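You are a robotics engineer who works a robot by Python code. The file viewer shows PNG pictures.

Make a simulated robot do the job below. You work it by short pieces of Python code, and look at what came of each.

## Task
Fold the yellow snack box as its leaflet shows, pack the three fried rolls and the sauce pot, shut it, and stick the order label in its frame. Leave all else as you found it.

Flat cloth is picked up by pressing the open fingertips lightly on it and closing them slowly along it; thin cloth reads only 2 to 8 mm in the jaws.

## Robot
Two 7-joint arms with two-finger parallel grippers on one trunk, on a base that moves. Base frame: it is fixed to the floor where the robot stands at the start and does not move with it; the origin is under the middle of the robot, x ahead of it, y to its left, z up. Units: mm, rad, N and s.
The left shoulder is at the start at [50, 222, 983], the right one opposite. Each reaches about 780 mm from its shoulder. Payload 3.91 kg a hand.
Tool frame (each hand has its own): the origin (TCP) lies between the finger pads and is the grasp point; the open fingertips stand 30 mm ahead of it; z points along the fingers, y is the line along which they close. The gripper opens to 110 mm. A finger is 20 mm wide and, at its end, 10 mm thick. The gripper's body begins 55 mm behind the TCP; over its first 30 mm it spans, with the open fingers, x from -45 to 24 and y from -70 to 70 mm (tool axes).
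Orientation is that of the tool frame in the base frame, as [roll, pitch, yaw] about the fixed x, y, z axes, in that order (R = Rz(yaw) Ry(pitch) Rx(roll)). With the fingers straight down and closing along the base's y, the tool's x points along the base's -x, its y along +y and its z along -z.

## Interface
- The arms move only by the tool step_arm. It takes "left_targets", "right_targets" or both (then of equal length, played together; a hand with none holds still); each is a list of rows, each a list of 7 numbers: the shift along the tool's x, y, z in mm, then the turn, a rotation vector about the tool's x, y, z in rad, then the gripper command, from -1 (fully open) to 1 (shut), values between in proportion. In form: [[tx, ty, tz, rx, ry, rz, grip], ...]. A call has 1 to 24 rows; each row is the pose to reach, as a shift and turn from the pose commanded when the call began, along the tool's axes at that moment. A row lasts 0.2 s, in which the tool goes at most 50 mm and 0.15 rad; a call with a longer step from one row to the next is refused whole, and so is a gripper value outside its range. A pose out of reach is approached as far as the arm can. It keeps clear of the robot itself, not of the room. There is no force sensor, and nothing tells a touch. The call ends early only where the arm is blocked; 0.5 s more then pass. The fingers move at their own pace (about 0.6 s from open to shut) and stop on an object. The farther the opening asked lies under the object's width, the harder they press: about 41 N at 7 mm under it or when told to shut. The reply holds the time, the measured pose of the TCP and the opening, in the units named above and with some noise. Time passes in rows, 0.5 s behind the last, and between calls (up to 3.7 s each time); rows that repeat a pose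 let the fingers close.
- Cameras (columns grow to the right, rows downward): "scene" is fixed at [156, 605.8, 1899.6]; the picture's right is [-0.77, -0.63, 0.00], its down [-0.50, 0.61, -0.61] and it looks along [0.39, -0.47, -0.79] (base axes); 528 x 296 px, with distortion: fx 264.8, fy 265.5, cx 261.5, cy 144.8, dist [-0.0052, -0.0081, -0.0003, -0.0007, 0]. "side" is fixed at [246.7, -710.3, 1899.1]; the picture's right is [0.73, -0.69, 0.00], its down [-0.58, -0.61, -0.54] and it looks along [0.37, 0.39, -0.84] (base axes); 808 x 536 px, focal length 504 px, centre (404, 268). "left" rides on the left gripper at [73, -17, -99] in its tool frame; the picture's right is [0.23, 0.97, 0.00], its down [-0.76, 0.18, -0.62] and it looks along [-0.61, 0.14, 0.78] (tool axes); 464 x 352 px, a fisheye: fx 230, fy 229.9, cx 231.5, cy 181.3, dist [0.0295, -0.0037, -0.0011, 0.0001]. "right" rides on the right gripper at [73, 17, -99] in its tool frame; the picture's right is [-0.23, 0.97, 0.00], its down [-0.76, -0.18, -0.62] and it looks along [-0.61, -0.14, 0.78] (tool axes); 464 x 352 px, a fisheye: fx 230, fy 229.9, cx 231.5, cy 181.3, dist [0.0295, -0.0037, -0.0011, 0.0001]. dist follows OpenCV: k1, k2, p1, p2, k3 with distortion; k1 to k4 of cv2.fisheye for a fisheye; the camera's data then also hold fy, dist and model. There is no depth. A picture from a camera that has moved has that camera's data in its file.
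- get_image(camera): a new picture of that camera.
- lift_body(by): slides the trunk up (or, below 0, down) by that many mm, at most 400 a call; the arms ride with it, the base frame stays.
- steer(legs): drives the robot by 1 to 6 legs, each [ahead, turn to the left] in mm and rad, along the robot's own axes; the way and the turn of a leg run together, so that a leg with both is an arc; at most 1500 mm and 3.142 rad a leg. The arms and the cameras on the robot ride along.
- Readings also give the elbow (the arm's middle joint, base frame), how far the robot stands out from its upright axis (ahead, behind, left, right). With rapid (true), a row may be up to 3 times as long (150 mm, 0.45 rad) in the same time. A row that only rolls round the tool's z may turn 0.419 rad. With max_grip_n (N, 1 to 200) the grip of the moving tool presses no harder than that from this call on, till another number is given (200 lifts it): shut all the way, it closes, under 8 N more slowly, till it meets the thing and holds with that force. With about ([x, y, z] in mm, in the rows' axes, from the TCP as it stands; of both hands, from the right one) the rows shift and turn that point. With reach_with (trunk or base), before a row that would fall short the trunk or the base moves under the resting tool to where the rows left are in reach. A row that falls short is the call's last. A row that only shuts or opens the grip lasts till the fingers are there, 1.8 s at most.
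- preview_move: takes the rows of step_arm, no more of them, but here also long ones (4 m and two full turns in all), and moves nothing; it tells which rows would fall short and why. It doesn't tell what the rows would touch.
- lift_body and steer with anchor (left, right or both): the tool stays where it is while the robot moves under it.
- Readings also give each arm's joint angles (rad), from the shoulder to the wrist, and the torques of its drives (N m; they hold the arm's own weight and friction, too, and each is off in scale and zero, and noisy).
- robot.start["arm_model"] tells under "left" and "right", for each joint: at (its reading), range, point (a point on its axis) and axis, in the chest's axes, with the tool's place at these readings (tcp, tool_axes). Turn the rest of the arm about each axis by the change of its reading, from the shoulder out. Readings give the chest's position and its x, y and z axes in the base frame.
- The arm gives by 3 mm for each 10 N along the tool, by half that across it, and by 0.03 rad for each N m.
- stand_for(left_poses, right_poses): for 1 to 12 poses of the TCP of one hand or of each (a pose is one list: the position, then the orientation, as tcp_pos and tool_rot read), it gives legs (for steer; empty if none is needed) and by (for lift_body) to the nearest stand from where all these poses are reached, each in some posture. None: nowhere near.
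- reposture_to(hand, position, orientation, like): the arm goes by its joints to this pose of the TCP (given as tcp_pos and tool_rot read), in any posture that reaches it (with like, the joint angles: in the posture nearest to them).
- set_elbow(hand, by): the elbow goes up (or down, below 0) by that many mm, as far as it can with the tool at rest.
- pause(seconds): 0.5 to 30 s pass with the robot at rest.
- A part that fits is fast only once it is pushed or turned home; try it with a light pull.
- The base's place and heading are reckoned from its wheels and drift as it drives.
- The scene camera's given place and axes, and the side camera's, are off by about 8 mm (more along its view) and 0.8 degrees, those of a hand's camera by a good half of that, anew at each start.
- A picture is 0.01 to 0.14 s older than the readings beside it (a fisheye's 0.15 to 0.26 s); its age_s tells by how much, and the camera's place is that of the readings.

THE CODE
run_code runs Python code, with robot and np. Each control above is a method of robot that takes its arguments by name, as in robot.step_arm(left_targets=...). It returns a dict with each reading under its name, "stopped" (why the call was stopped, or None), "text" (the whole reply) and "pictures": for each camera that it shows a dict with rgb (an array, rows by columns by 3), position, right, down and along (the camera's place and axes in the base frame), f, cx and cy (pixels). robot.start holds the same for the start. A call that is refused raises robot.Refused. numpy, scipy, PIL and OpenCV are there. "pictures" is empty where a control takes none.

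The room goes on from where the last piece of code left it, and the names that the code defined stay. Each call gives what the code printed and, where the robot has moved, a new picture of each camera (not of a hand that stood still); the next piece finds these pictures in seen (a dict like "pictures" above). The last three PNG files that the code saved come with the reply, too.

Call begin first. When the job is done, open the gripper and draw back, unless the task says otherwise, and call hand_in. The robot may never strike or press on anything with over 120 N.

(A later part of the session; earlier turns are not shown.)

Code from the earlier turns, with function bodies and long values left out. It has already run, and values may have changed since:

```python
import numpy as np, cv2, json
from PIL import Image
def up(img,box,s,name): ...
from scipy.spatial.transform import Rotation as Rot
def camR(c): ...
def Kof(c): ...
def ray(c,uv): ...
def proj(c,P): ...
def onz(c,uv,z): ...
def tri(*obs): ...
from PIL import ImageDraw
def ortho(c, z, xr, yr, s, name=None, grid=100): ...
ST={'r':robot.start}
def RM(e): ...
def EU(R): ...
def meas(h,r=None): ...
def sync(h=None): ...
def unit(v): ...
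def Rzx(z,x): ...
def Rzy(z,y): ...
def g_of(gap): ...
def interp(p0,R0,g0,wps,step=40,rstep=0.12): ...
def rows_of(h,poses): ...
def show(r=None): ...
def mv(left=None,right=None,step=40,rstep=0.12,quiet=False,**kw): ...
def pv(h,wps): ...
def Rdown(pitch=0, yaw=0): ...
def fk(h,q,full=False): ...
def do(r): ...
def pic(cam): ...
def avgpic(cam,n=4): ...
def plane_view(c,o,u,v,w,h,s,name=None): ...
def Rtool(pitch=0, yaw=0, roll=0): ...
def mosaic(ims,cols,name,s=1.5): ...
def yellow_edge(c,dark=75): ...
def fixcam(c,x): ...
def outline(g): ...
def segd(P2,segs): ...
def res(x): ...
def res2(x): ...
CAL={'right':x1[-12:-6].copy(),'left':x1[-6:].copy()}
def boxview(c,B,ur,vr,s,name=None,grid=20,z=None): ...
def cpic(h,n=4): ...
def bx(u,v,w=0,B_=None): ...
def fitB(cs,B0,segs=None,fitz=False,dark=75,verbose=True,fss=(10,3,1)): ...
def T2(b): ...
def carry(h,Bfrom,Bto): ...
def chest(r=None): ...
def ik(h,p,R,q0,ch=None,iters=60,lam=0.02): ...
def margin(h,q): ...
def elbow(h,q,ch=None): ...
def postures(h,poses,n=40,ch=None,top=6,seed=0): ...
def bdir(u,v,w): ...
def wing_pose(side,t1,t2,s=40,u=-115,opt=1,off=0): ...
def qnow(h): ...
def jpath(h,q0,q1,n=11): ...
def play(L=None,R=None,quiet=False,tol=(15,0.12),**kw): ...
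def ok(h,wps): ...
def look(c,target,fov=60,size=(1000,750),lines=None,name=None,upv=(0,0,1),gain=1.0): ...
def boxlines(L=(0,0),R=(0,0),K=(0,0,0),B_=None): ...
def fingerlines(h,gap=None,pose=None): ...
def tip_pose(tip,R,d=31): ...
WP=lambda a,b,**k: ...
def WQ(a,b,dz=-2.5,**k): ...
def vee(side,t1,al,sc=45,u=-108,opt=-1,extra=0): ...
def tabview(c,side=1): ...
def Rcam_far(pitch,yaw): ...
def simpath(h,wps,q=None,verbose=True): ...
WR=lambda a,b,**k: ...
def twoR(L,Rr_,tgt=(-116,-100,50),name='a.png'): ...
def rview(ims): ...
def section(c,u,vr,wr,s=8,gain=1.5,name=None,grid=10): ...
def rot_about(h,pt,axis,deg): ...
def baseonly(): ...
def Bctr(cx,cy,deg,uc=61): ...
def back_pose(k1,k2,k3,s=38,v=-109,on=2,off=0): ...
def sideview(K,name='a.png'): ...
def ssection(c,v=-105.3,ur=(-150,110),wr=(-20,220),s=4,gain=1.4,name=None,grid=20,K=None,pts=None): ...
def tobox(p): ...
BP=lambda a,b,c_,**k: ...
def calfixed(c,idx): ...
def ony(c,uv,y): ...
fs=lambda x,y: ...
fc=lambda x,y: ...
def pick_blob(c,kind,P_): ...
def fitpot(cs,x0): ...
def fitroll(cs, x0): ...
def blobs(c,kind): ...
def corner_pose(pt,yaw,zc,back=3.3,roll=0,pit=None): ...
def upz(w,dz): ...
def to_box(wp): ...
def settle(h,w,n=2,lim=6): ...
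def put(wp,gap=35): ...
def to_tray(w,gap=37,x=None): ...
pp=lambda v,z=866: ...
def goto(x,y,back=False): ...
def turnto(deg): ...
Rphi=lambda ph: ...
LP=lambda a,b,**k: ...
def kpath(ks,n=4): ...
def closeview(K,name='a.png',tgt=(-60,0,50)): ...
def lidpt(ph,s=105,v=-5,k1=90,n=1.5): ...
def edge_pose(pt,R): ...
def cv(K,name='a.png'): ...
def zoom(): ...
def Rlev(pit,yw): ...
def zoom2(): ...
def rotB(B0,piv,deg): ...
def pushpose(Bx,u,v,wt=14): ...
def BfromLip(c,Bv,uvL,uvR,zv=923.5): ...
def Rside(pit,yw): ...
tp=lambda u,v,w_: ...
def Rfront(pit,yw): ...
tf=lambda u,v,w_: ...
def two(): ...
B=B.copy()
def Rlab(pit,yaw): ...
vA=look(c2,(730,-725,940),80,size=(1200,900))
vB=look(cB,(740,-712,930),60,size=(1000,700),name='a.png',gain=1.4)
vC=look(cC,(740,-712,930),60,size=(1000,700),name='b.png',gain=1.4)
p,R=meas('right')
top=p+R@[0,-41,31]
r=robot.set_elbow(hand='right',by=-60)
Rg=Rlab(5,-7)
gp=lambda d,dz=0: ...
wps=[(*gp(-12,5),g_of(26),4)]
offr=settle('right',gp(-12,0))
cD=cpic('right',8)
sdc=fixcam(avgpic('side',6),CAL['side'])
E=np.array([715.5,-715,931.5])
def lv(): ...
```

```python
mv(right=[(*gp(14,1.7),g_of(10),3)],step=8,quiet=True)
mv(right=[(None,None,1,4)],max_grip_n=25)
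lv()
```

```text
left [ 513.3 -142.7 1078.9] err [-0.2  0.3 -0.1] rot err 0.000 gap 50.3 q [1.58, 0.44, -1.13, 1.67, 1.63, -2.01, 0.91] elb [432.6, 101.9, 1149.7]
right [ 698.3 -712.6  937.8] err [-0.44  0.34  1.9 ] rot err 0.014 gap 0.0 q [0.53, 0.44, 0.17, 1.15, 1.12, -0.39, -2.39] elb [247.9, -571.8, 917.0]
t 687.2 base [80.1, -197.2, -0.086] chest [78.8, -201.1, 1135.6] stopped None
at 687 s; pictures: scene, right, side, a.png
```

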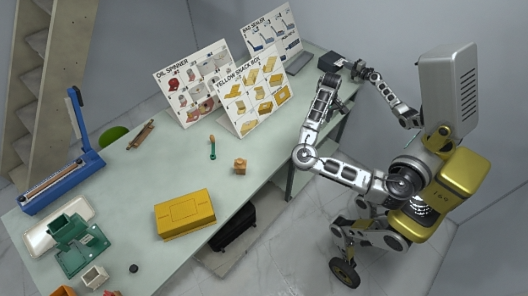

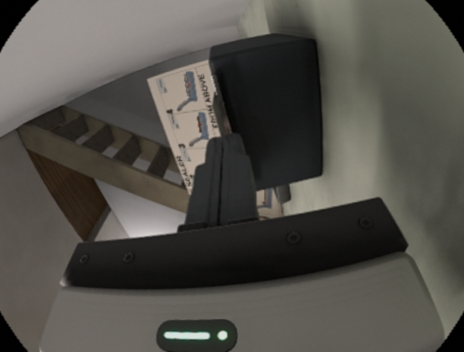

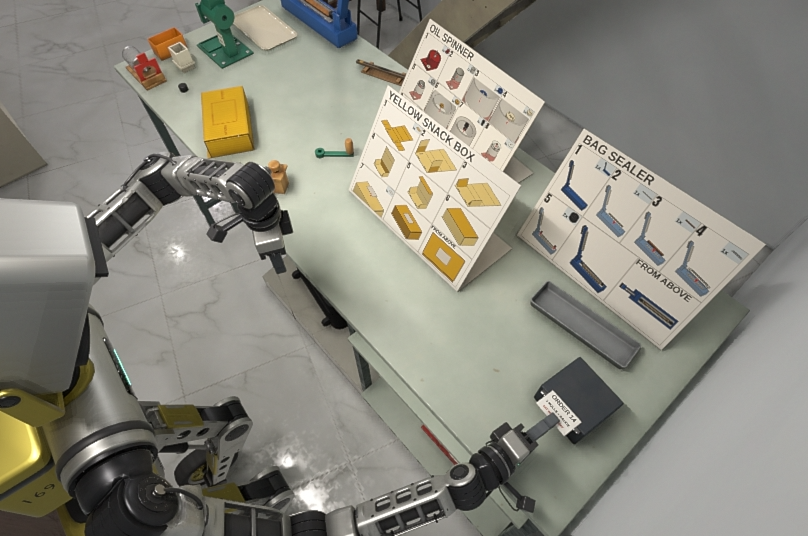

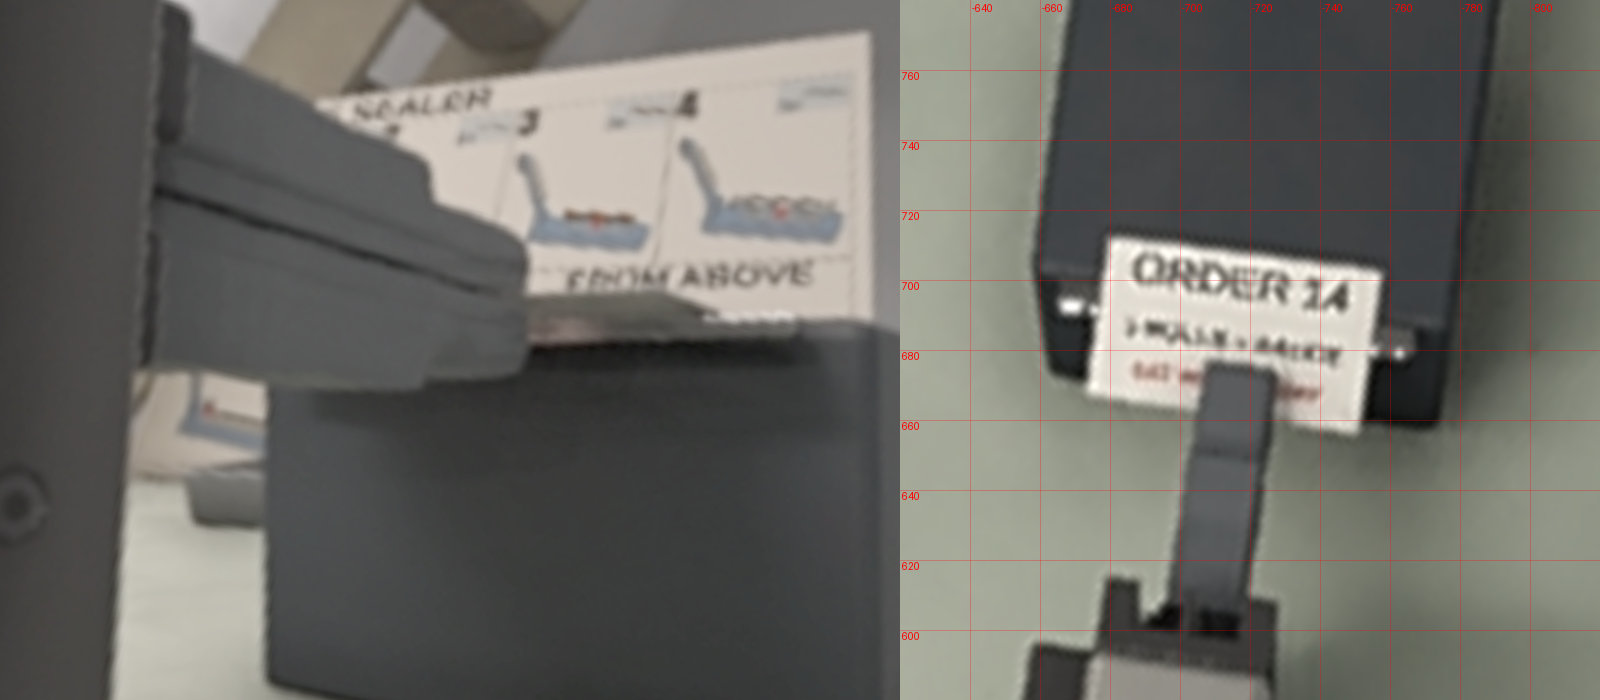

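```python
mv(right=[(*gp(12,6),None,3),(*gp(4,16),None,4)],step=4)
lv()
```

```text
left [ 513.5 -142.9 1078.9] err [ 0.   0.1 -0.1] rot err 0.000 gap 50.3 q [1.57, 0.44, -1.13, 1.67, 1.63, -2.01, 0.91] elb [432.6, 101.9, 1149.7]
right [ 688.4 -713.7  951.1] err [-0.42 -1.98  0.9 ] rot err 0.007 gap 0.0 q [0.5, 0.43, 0.22, 1.24, 1.0, -0.46, -2.29] elb [243.6, -563.6, 913.9]
t 688.9 base [80.0, -197.2, -0.086] chest [78.0, -201.3, 1137.3] stopped None
at 689 s; pictures: scene, right, side, a.png
```

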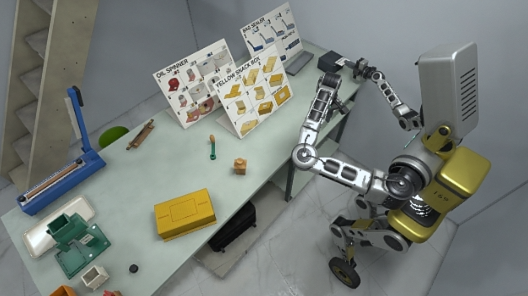

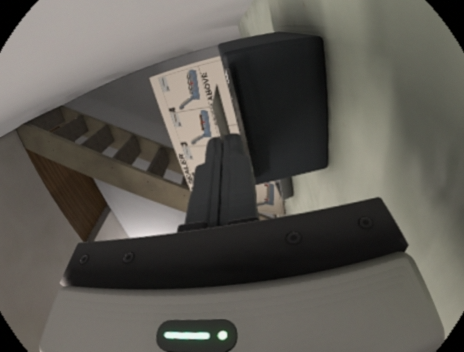

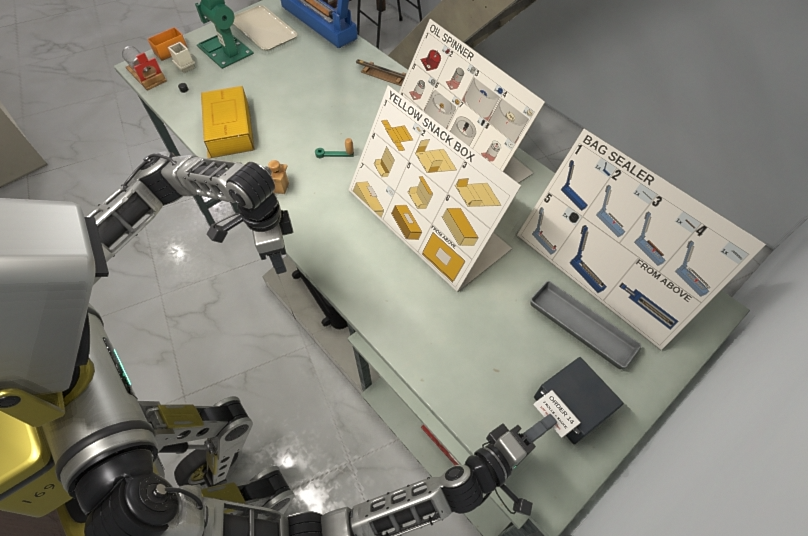

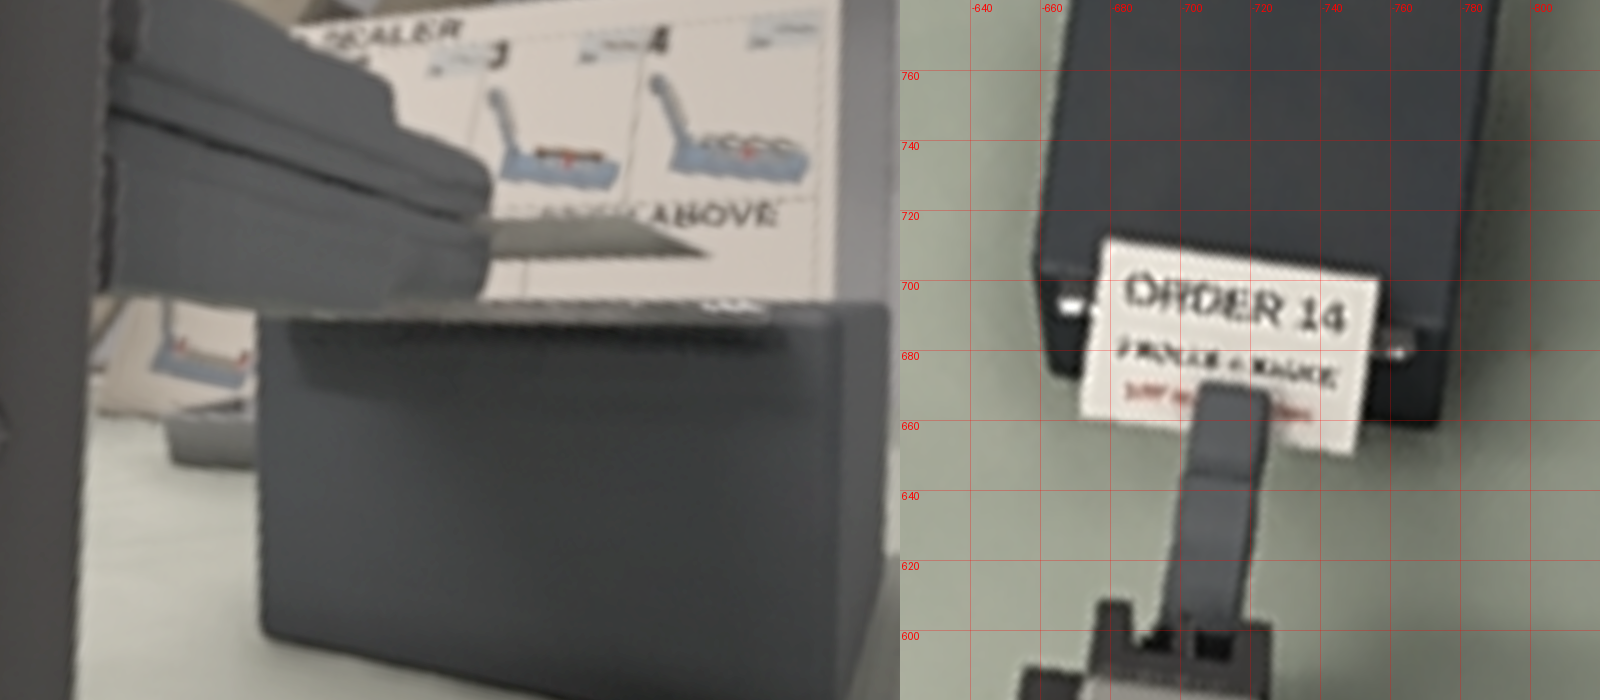

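```python
wps=[(*gp(-40,60),None,3),(np.array([560,-560,1030.]),Rlab(5,-5),None,6),(np.array([530,-450,1030.]),Rlab(5,0),None,4)]
ok('right',wps); mv(right=wps,step=25)
r=robot.set_elbow(hand='right',by=70); ST['r']=r; sync(); print(r['right_elbow'],r['stands out'],r['stopped'])
r=robot.lift_body(by=85); ST['r']=r; sync(); print(r['right_elbow'],r['stands out'],r['stopped']); show()
```

```text
left [ 513.5 -143.  1078.8] err [ 0.   0.  -0.2] rot err 0.003 gap 50.3 q [1.57, 0.44, -1.13, 1.68, 1.62, -2.01, 0.91] elb [432.6, 101.9, 1149.7]
right [ 529.4 -452.3 1030.4] err [-0.6 -2.3  0.4] rot err 0.004 gap 0.0 q [0.03, -0.04, 0.04, 2.4, 0.15, -0.96, -1.72] elb [138.1, -414.2, 839.9]
t 692.5 base [80.1, -197.2, -0.086] chest [78.0, -201.3, 1137.8] stopped None
[144.3, -612.2, 902.6] [501.0, 293.0, 402.0, 473.0] None
[145.6, -611.4, 989.9] [501.0, 293.0, 402.0, 473.0] None
left [ 515.2 -143.3 1163.8] err [0. 0. 0.] rot err 0.000 gap 50.3 q [1.58, 0.44, -1.13, 1.67, 1.63, -2.01, 0.9] elb [431.0, 103.3, 1232.3]
right [ 528.5 -451.5 1113.1] err [0. 0. 0.] rot err 0.000 gap 0.0 q [0.13, 0.68, -0.32, 2.4, -0.13, -0.96, -0.79] elb [145.6, -611.4, 989.9]
t 695.7 base [80.1, -197.2, -0.086] chest [78.8, -200.4, 1220.2] stopped None
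at 696 s; pictures: scene, right, left, side
```

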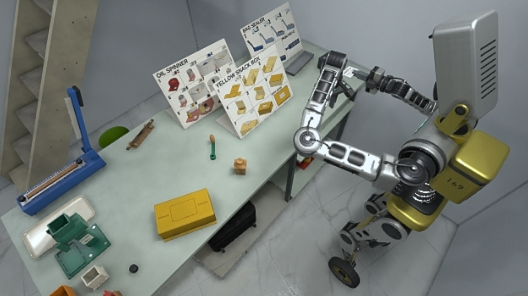

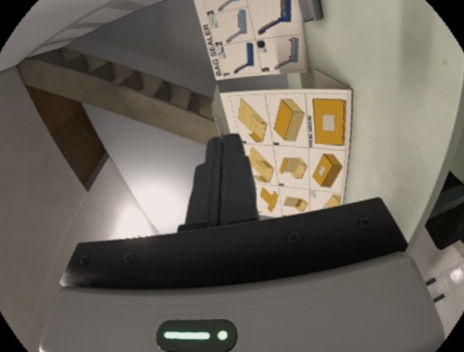

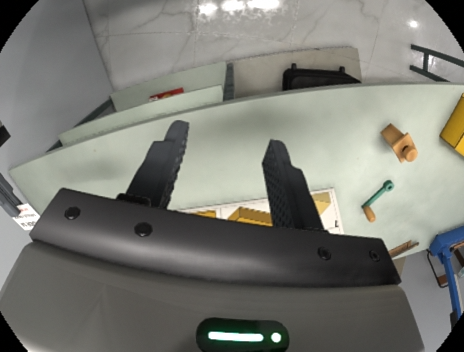

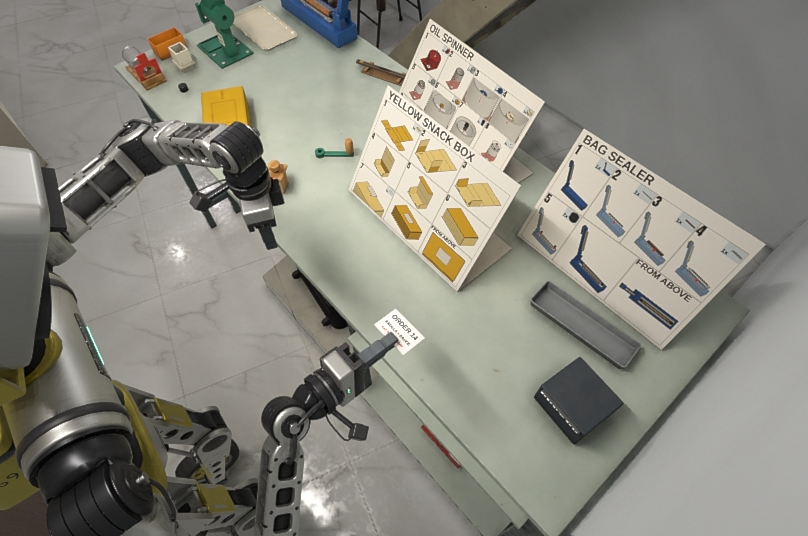

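```python
sdc=fixcam(avgpic('side',10),CAL['side']); p,R=meas('right')
o=p-np.array([56,-1.5,0])
im=Image.fromarray(plane_view(sdc,o+R@[-60,0,90],R[:,0],-R[:,2],120,130,7)); d=ImageDraw.Draw(im,'RGBA')
for k in range(-60,61,10): d.line([((k+60)*7,0),((k+60)*7,910)],fill=(0,0,255,60)); d.text(((k+60)*7+2,2),str(k),fill='blue')
for k in range(-40,91,10): d.line([(0,(90-k)*7),(840,(90-k)*7)],fill=(0,0,255,60)); d.text((2,(90-k)*7),str(k),fill='blue')
im.save('a.png')
goto(90,655)
show()
```

```text
[90.4, 652.3, 1.566] None
left [  -2.2 1086.2 1165.5] err [0. 0. 0.] rot err 0.000 gap 50.3 q [1.58, 0.44, -1.13, 1.67, 1.63, -2.01, 0.91] elb [-243.5, 984.1, 1231.4]
right [ 302.3 1125.5 1114.2] err [0. 0. 0.] rot err 0.000 gap 0.0 q [0.13, 0.68, -0.32, 2.4, -0.13, -0.96, -0.79] elb [494.2, 754.7, 988.6]
t 704.1 base [90.4, 652.3, 1.566] chest [88.0, 656.5, 1221.6] stopped None
at 704 s; pictures: scene, right, left, side, a.png
```

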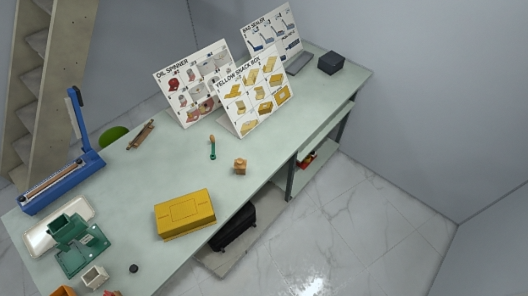

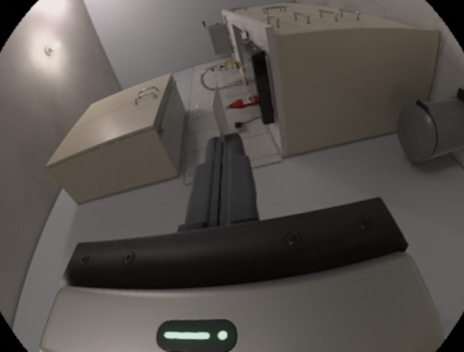

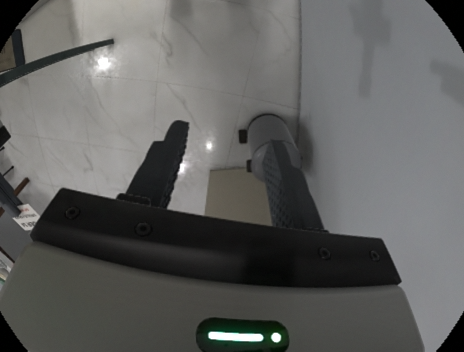

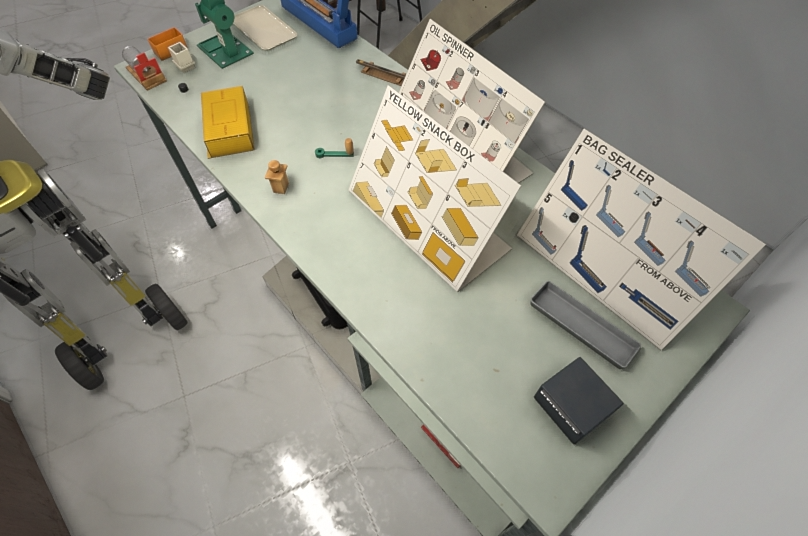

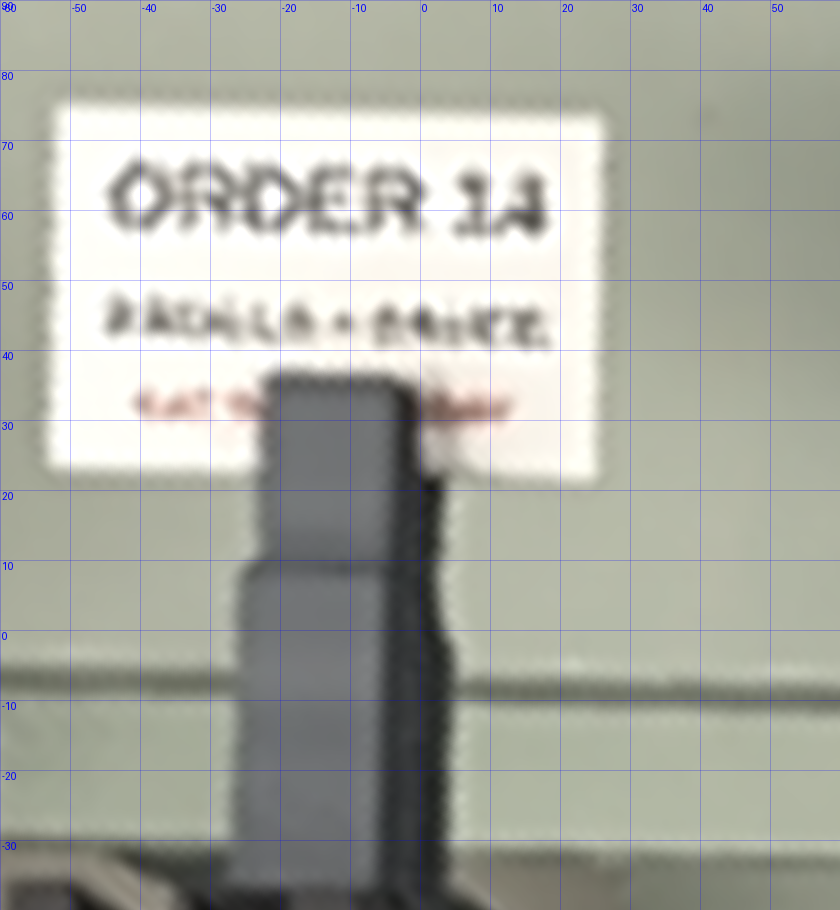

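```python
turnto(-20)
r=robot.steer(legs=[[60,0]]); ST['r']=r; sync(); print(r['robot x, y, heading'],r['stopped'])
r=robot.lift_body(by=-70); ST['r']=r; sync(); show()
wl=[(bx(-110,0,200),Rtool(0,np.degrees(B[2])),-1,5)]
print(pv('left',wl)['text'])
```

```text
[86.0, 659.2, -0.311] None
[146.8, 635.3, -0.311] None
left [ 583.6  594.3 1096. ] err [0. 0. 0.] rot err 0.000 gap 50.3 q [1.57, 0.44, -1.13, 1.68, 1.62, -2.01, 0.91] elb [559.7, 854.9, 1163.3]
right [ 528.1  290.7 1044.8] err [0. 0. 0.] rot err 0.000 gap 0.0 q [0.13, 0.68, -0.32, 2.4, -0.14, -0.95, -0.79] elb [112.6, 222.0, 924.3]
t 712.0 base [147.0, 635.3, -0.311] chest [147.0, 637.9, 1154.1] stopped None
every row is in reach
every row is in reach
at 712 s; pictures: scene, right, left, side
```

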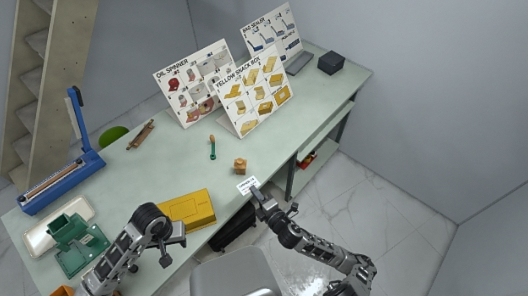

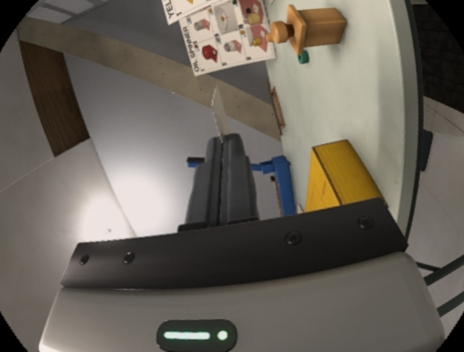

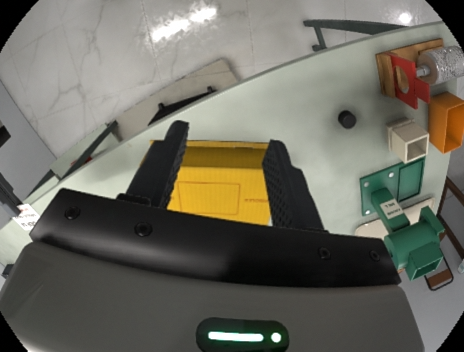

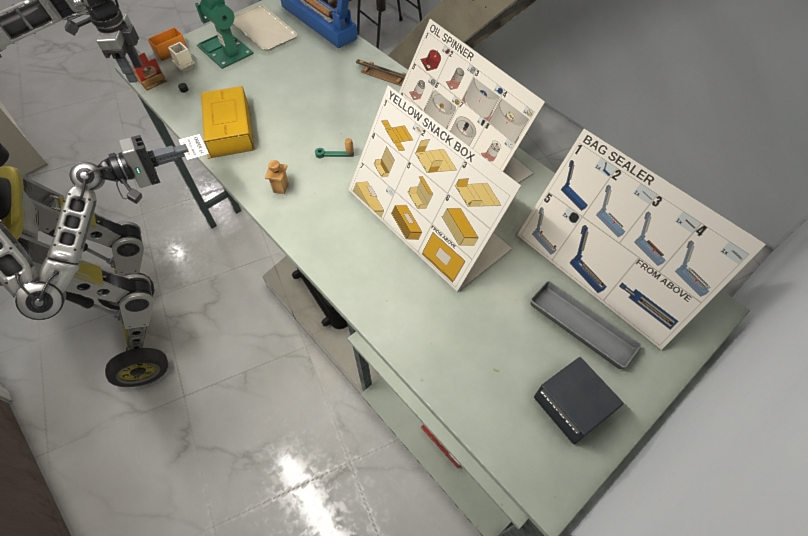

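```python
mv(left=wl)
c=cpic('left',8); boxview(c,B,(-190,70),(-170,170),3.5,'a.png',z=923.5,grid=10);
```

```text
left [ 683.8  500.6 1059.9] err [-0.62 -0.32 -1.1 ] rot err 0.004 gap 109.5 q [1.72, 0.09, -1.47, 0.9, 1.61, -1.75, 0.65] elb [544.8, 748.2, 1198.0]
right [ 527.6  291.  1044.2] err [-0.5  0.3 -0.6] rot err 0.000 gap 0.0 q [0.13, 0.68, -0.32, 2.4, -0.13, -0.95, -0.79] elb [118.4, 222.5, 918.8]
t 714.0 base [147.1, 635.2, -0.311] chest [147.5, 638.1, 1150.9] stopped None
at 714 s; pictures: scene, left, side, a.png
```

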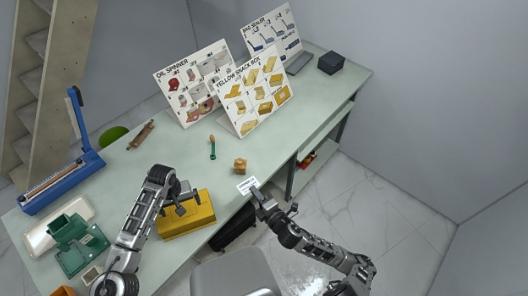

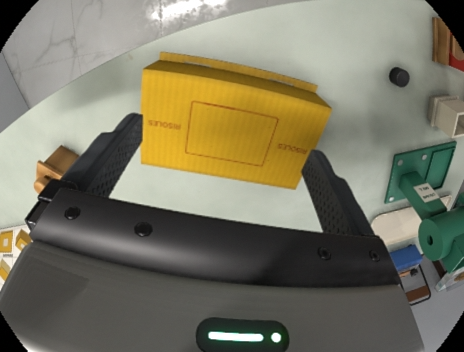

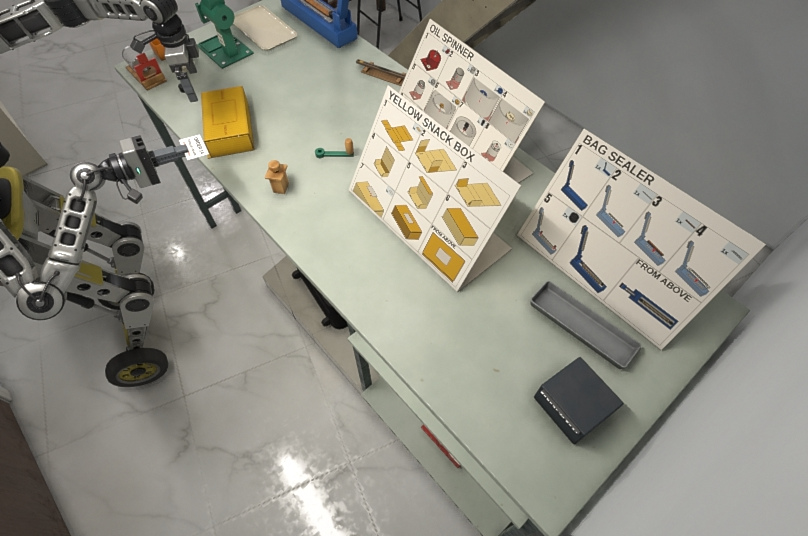

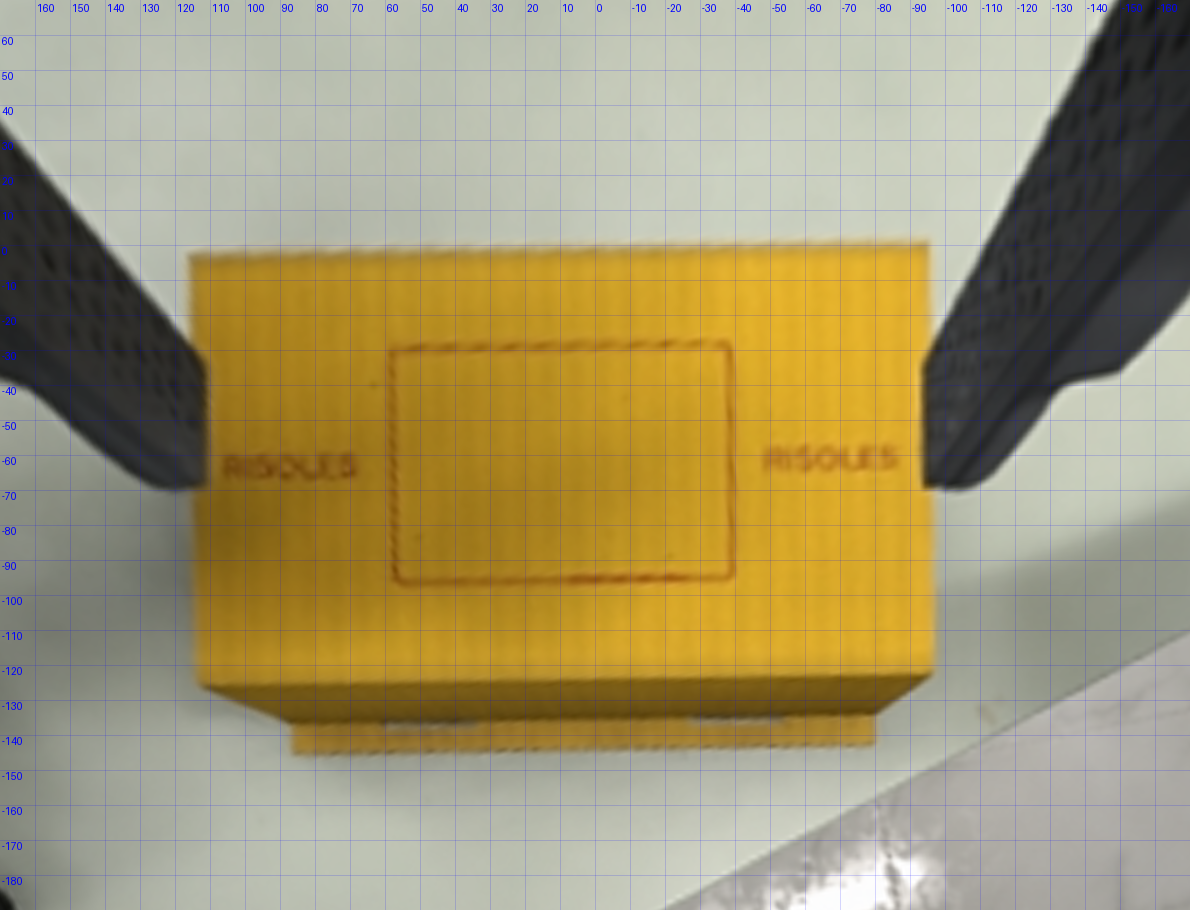

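```python
Cf=bx(-62.2,9.5,0)[:2]; th=B[2]+np.radians(1.0)
B=np.r_[Cf+59*np.array([np.cos(th),np.sin(th)]),th,861.]; print(B[:2],np.degrees(th))
thd=np.degrees(th); Rp=Rlab(22,thd); LAB=np.array([-3.5,0,71.5])
lp=lambda h,du=0,dv=0,R=None: (bx(-33+du,dv,62.5+h)-(Rp if R is None else R)@LAB, Rp if R is None else R)
RL2=Rtool(10,thd-90)
wl=[(bx(-50,60,210),RL2,-1,8)]
wr=[(lp(90,-60,-100)[0],Rp,None,6),(*lp(50,-10),None,4),(*lp(15),None,4)]
ok('left',wl); mv(left=wl,quiet=True); ok('right',wr); mv(right=wr,step=25)
offr=settle('right',lp(15)); print(offr)
def lab_lines():
    p,R=meas('right'); L=[p+R@[x-3.5,0,z] for x,z in ((-39.5,19),(39.5,19),(39.5,71.5),(-39.5,71.5),(-39.5,19))]
    F=[bx(u,v,62.5) for u,v in ((-25,48.5),(-25,-48.5),(-93,-48.5),(-93,48.5),(-25,48.5))]
    return [L,F]
def lview():
    c=cpic('left',6); c2=cpic('right',6); ls=lab_lines()
    a=look(c,bx(-60,0,65),45,size=(800,700),lines=ls,gain=1.2); b=look(c2,bx(-50,0,65),55,size=(800,700),lines=ls,gain=1.2)
    Image.fromarray(np.hstack([a['drawn'],b['drawn']])).save('a.png'); Image.fromarray(np.hstack([a['rgb'],b['rgb']])).save('b.png'); return c,c2,a,b
c,c2,va,vb=lview()
```

```text
[783.98 460.89] -26.535851119825253
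Traceback (most recent call last):
  File "code155", line 8, in <module>
    ok('left',wl); mv(left=wl,quiet=True); ok('right',wr); mv(right=wr,step=25)
    ~~^^^^^^^^^^^
  File "code25", line 28, in ok
    if 'every row' not in t: raise RuntimeError(t)
                             ^^^^^^^^^^^^^^^^^^^^^
RuntimeError: left hand would fall short: row 8 (row 8: joint 4 at its end (1 is at the shoulder); short by 5.0 mm and 0.052 rad; the last pose is in reach with the trunk moved by 50.0 mm; with reach_with the robot looks for a place from which the rows are in reach)
at 714 s; pictures: scene, side
```

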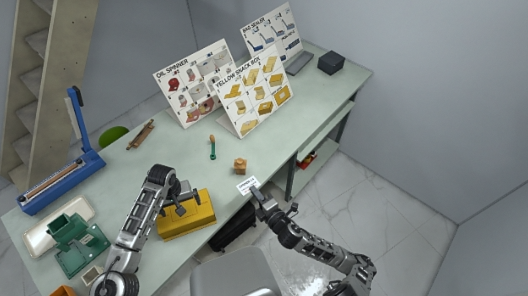

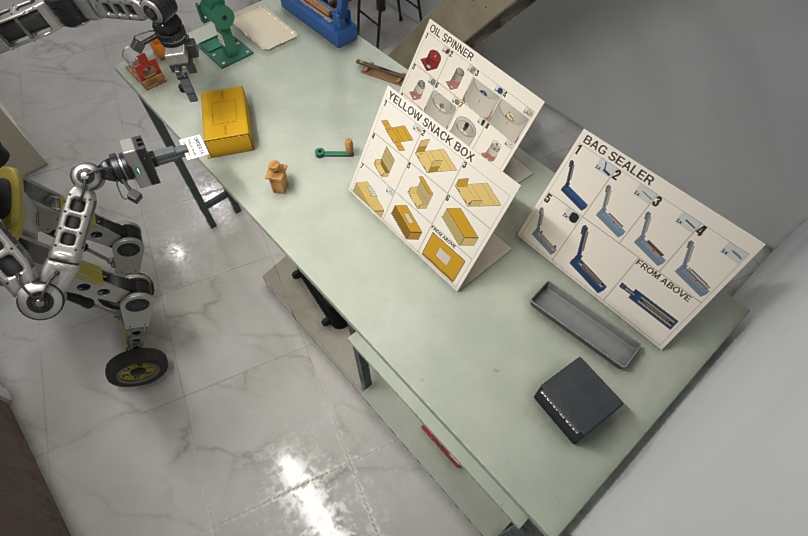

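```python
RL2=Rtool(20,thd-82)
wl=[(bx(-45,50,185),RL2,-1,8)]
ok('left',wl); print(pv('left',wl+[(*tip_pose(bx(-28,0,64),RL2),1,4)])['text']); mv(left=wl,quiet=True)
ok('right',wr); mv(right=wr,step=25)
offr=settle('right',lp(15)); print(offr)
def lab_lines():
    p,R=meas('right'); L=[p+R@[x-3.5,0,z] for x,z in ((-39.5,19),(39.5,19),(39.5,71.5),(-39.5,71.5),(-39.5,19))]
    F=[bx(u,v,62.5) for u,v in ((-25,48.5),(-25,-48.5),(-93,-48.5),(-93,48.5),(-25,48.5))]
    return [L,F]
def lview():
    c=cpic('left',6); c2=cpic('right',6); ls=lab_lines()
    a=look(c,bx(-60,0,65),45,size=(800,700),lines=ls,gain=1.2); b=look(c2,bx(-50,0,65),55,size=(800,700),lines=ls,gain=1.2)
    Image.fromarray(np.hstack([a['drawn'],b['drawn']])).save('a.png'); Image.fromarray(np.hstack([a['rgb'],b['rgb']])).save('b.png'); return c,c2,a,b
c,c2,va,vb=lview()
```

```text
left hand would fall short: row 11, 12 (row 11: the arm is stretched; short by 9.0 mm and 0.0 rad; no clear posture reaches the last pose from here; it does with the base 100.0 mm ahead and 0.0 to the left; it does with the tool turned by [-0.07, -0.227, 0.087] rad about the base axes; with reach_with the robot looks for a place from which the rows are in reach)
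left hand would fall short: row 11, 12 (row 11: the arm is stretched; short by 9.0 mm and 0.0 rad; no clear posture reaches the last pose from here; it does with the base 100.0 mm ahead and 0.0 to the left; it does with the tool turned by [-0.07, -0.227, 0.087] rad about the base axes; with reach_with the robot looks for a place from which the rows are in reach)
left [ 764.9  524.9 1045.6] err [-1.16 -0.83 -0.4 ] rot err 0.007 gap 109.5 q [1.65, 0.06, -1.3, 0.38, 1.68, -1.64, -1.23] elb [546.5, 738.5, 1180.1]
right [692.5 503.  964.2] err [-1.09  0.88 -1.08] rot err 0.004 gap 0.0 q [0.64, -0.18, -0.85, 1.5, -0.62, -1.39, -0.6] elb [318.2, 423.3, 926.5]
t 720.7 base [147.1, 635.2, -0.311] chest [147.4, 637.9, 1149.1] stopped None
[-0.02  0.94  0.37]
at 722 s; pictures: scene, right, left, side, a.png, b.png
```

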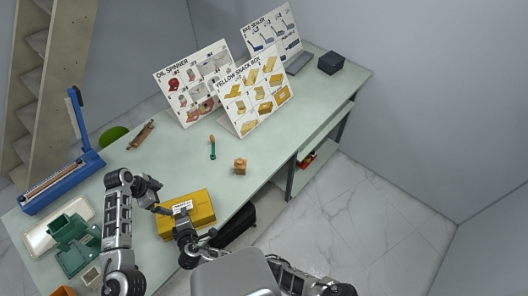

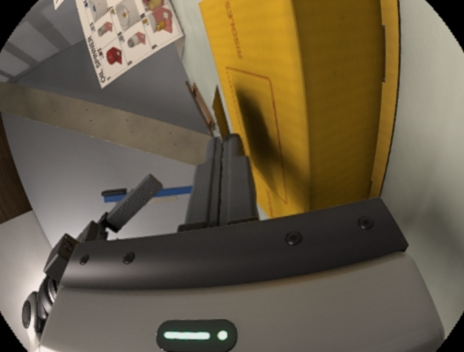

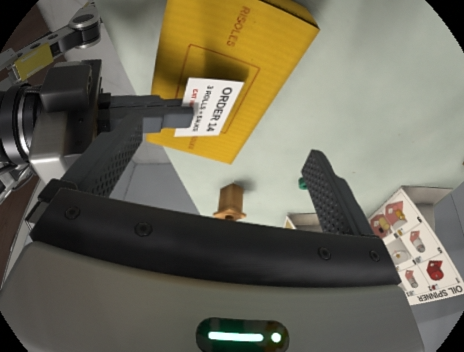

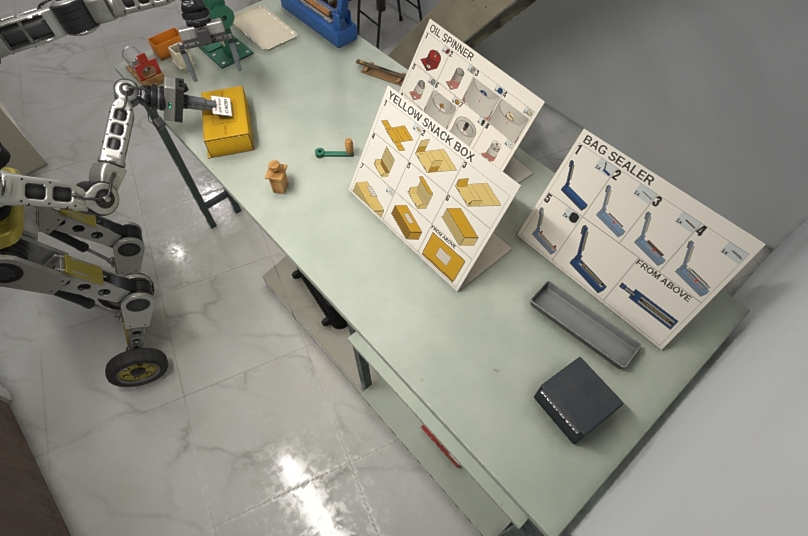

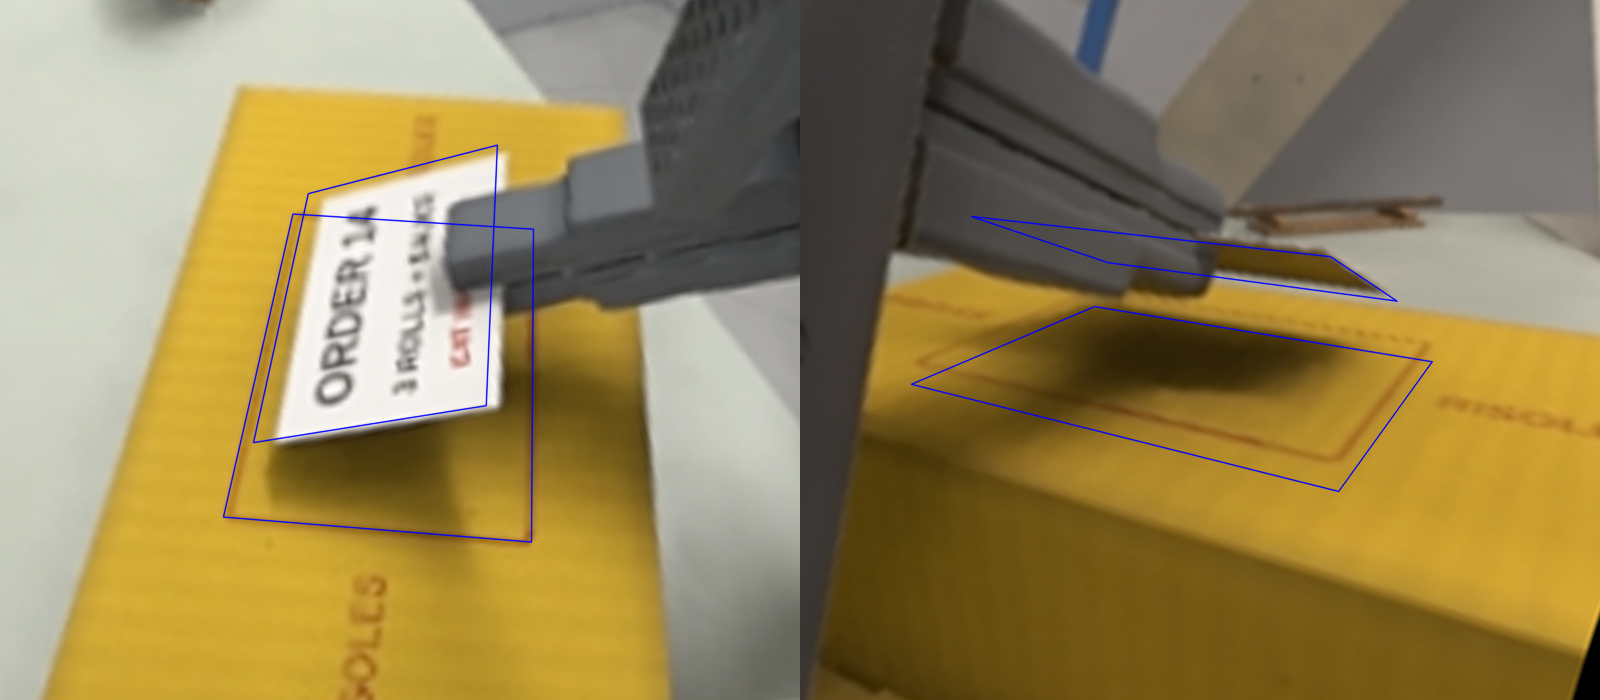

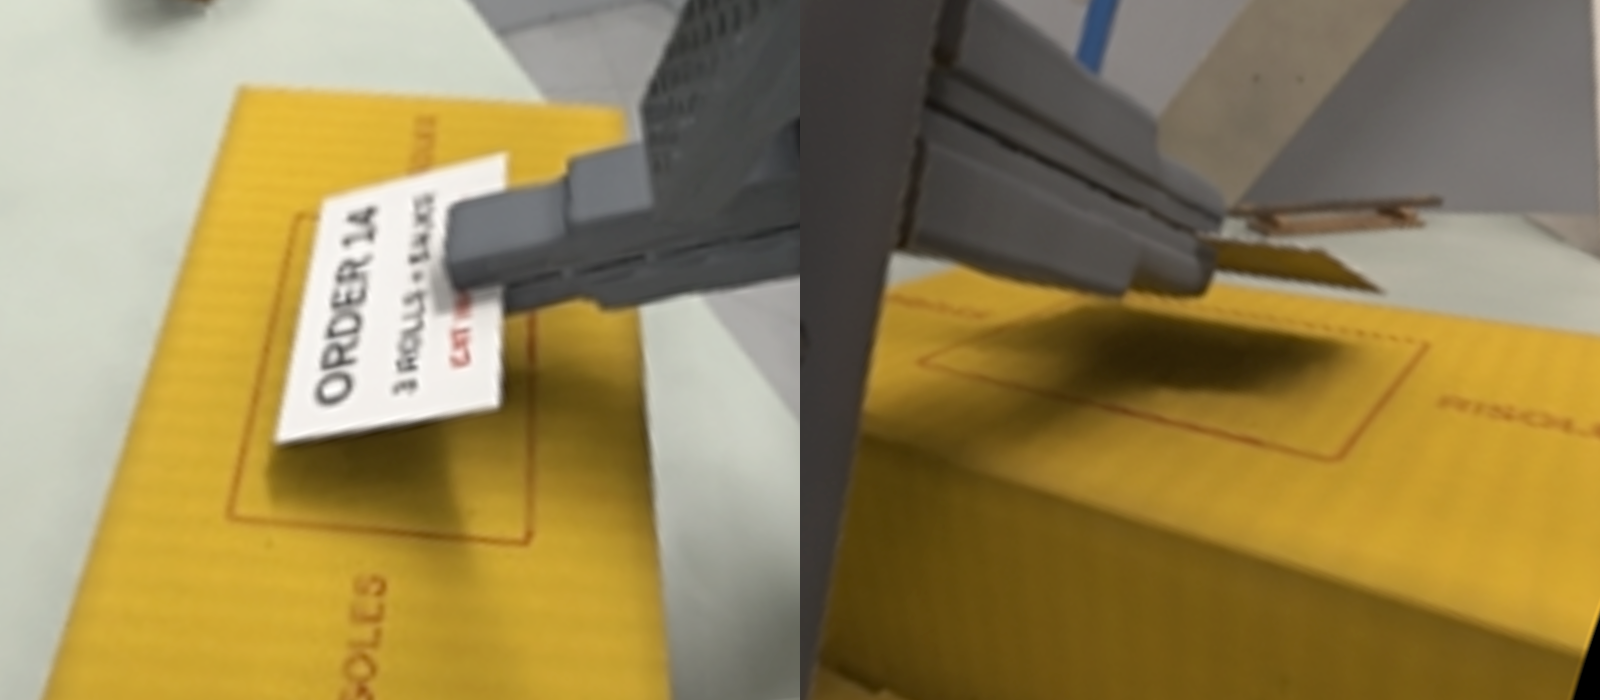

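```python
from scipy.optimize import least_squares
Fp=np.array([bx(u,v,62.5) for u,v in ((-25.3,48.3),(-25.3,-48.3),(-92.7,-48.3),(-92.7,48.3))])
def fitshift(vc,P,uv,yaw=True):
    m=P.mean(0); uv=np.array(uv,float)
    f=lambda x:(proj(vc,(P-m)@Rot.from_euler('z',x[3]*yaw,degrees=True).as_matrix().T+m+bdir(*x[:3]))-uv).ravel()
    s=least_squares(f,np.zeros(4)); return s.x,np.abs(s.fun).max()
print('frame in right',fitshift(vb,Fp[1:],[(1428-800,344),(1341-800,461),(917-800,362)]))
print('frame in left',fitshift(va,Fp[[0,1,3]],[(231,519),(301,214),(528,544)]))
p,R=meas('right'); L=np.array([p+R@[x-3.5,0,z] for x,z in ((-39,19.3),(39,19.3),(39,71.2),(-39,71.2))])
print('label in left',fitshift(va,L,[(500,407),(508,152),(323,198),(274,444)]))
print([ (R.T@(onp-p)) for onp in [ (lambda o,d: o+d*(((p-o)@R[:,1])/(d@R[:,1])))(vb['position'],np.ravel(ray(vb,q)[1] if isinstance(ray(vb,q),tuple) else ray(vb,q))) for q in ((1328-800,250),(1386-800,293))]])
print([tobox(x) for x in L])
```

```text
frame in right (array([3.17, 1.11, 3.49, 0.45]), np.float64(2.071330578675145))
frame in left (array([-0.84, -0.88, -2.18, -0.76]), np.float64(3.2496050499377986))
label in left (array([-3.4 , -1.43, -2.83,  0.07]), np.float64(1.254347659067264))
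[array([37.42,  0.  , 13.1 ]), array([36.25,  0.  , 59.66])]
[array([-80.07,  37.88,  97.88]), array([-80.07, -40.12,  97.72]), array([-32.03, -40.08,  78.08]), array([-32.03,  37.92,  78.23])]
at 722 s; pictures: none, as the robot has not moved
```

```python
mv(right=[(*lp(45,3,2),None,3)],quiet=True,step=15)
r=robot.steer(legs=[[20,-0.15]],anchor='both'); ST['r']=r; sync(); print(r['stopped']); show()
print(pv('left',[(*tip_pose(bx(-28,0,60),RL2),1,4)])['text'])
print(pv('right',[(*lp(0,3,2),None,3),(lp(0,3,2)[0]-50*Rp[:,2],Rp,None,3)])['text'])
mv(right=[(*lp(15,3,2),None,4)],quiet=True,step=10)
offr=settle('right',lp(15,3,2)); print(offr)
c,c2,va,vb=lview()
```

```text
None
left [ 765.8  528.3 1044.8] err [0. 0. 0.] rot err 0.000 gap 109.5 q [1.55, 0.52, -1.27, 1.04, 1.69, -1.6, -0.9] elb [607.7, 808.3, 1155.6]
right [695.9 506.2 994.6] err [0. 0. 0.] rot err 0.000 gap 0.0 q [0.68, -0.33, -0.92, 1.42, -0.61, -1.38, -0.63] elb [325.5, 425.7, 952.3]
t 725.2 base [165.7, 631.9, -0.46] chest [167.2, 630.4, 1155.5] stopped None
every row is in reach
every row is in reach
every row is in reach
every row is in reach
[0. 0. 0.]
at 727 s; pictures: scene, right, side, a.png, b.png
```

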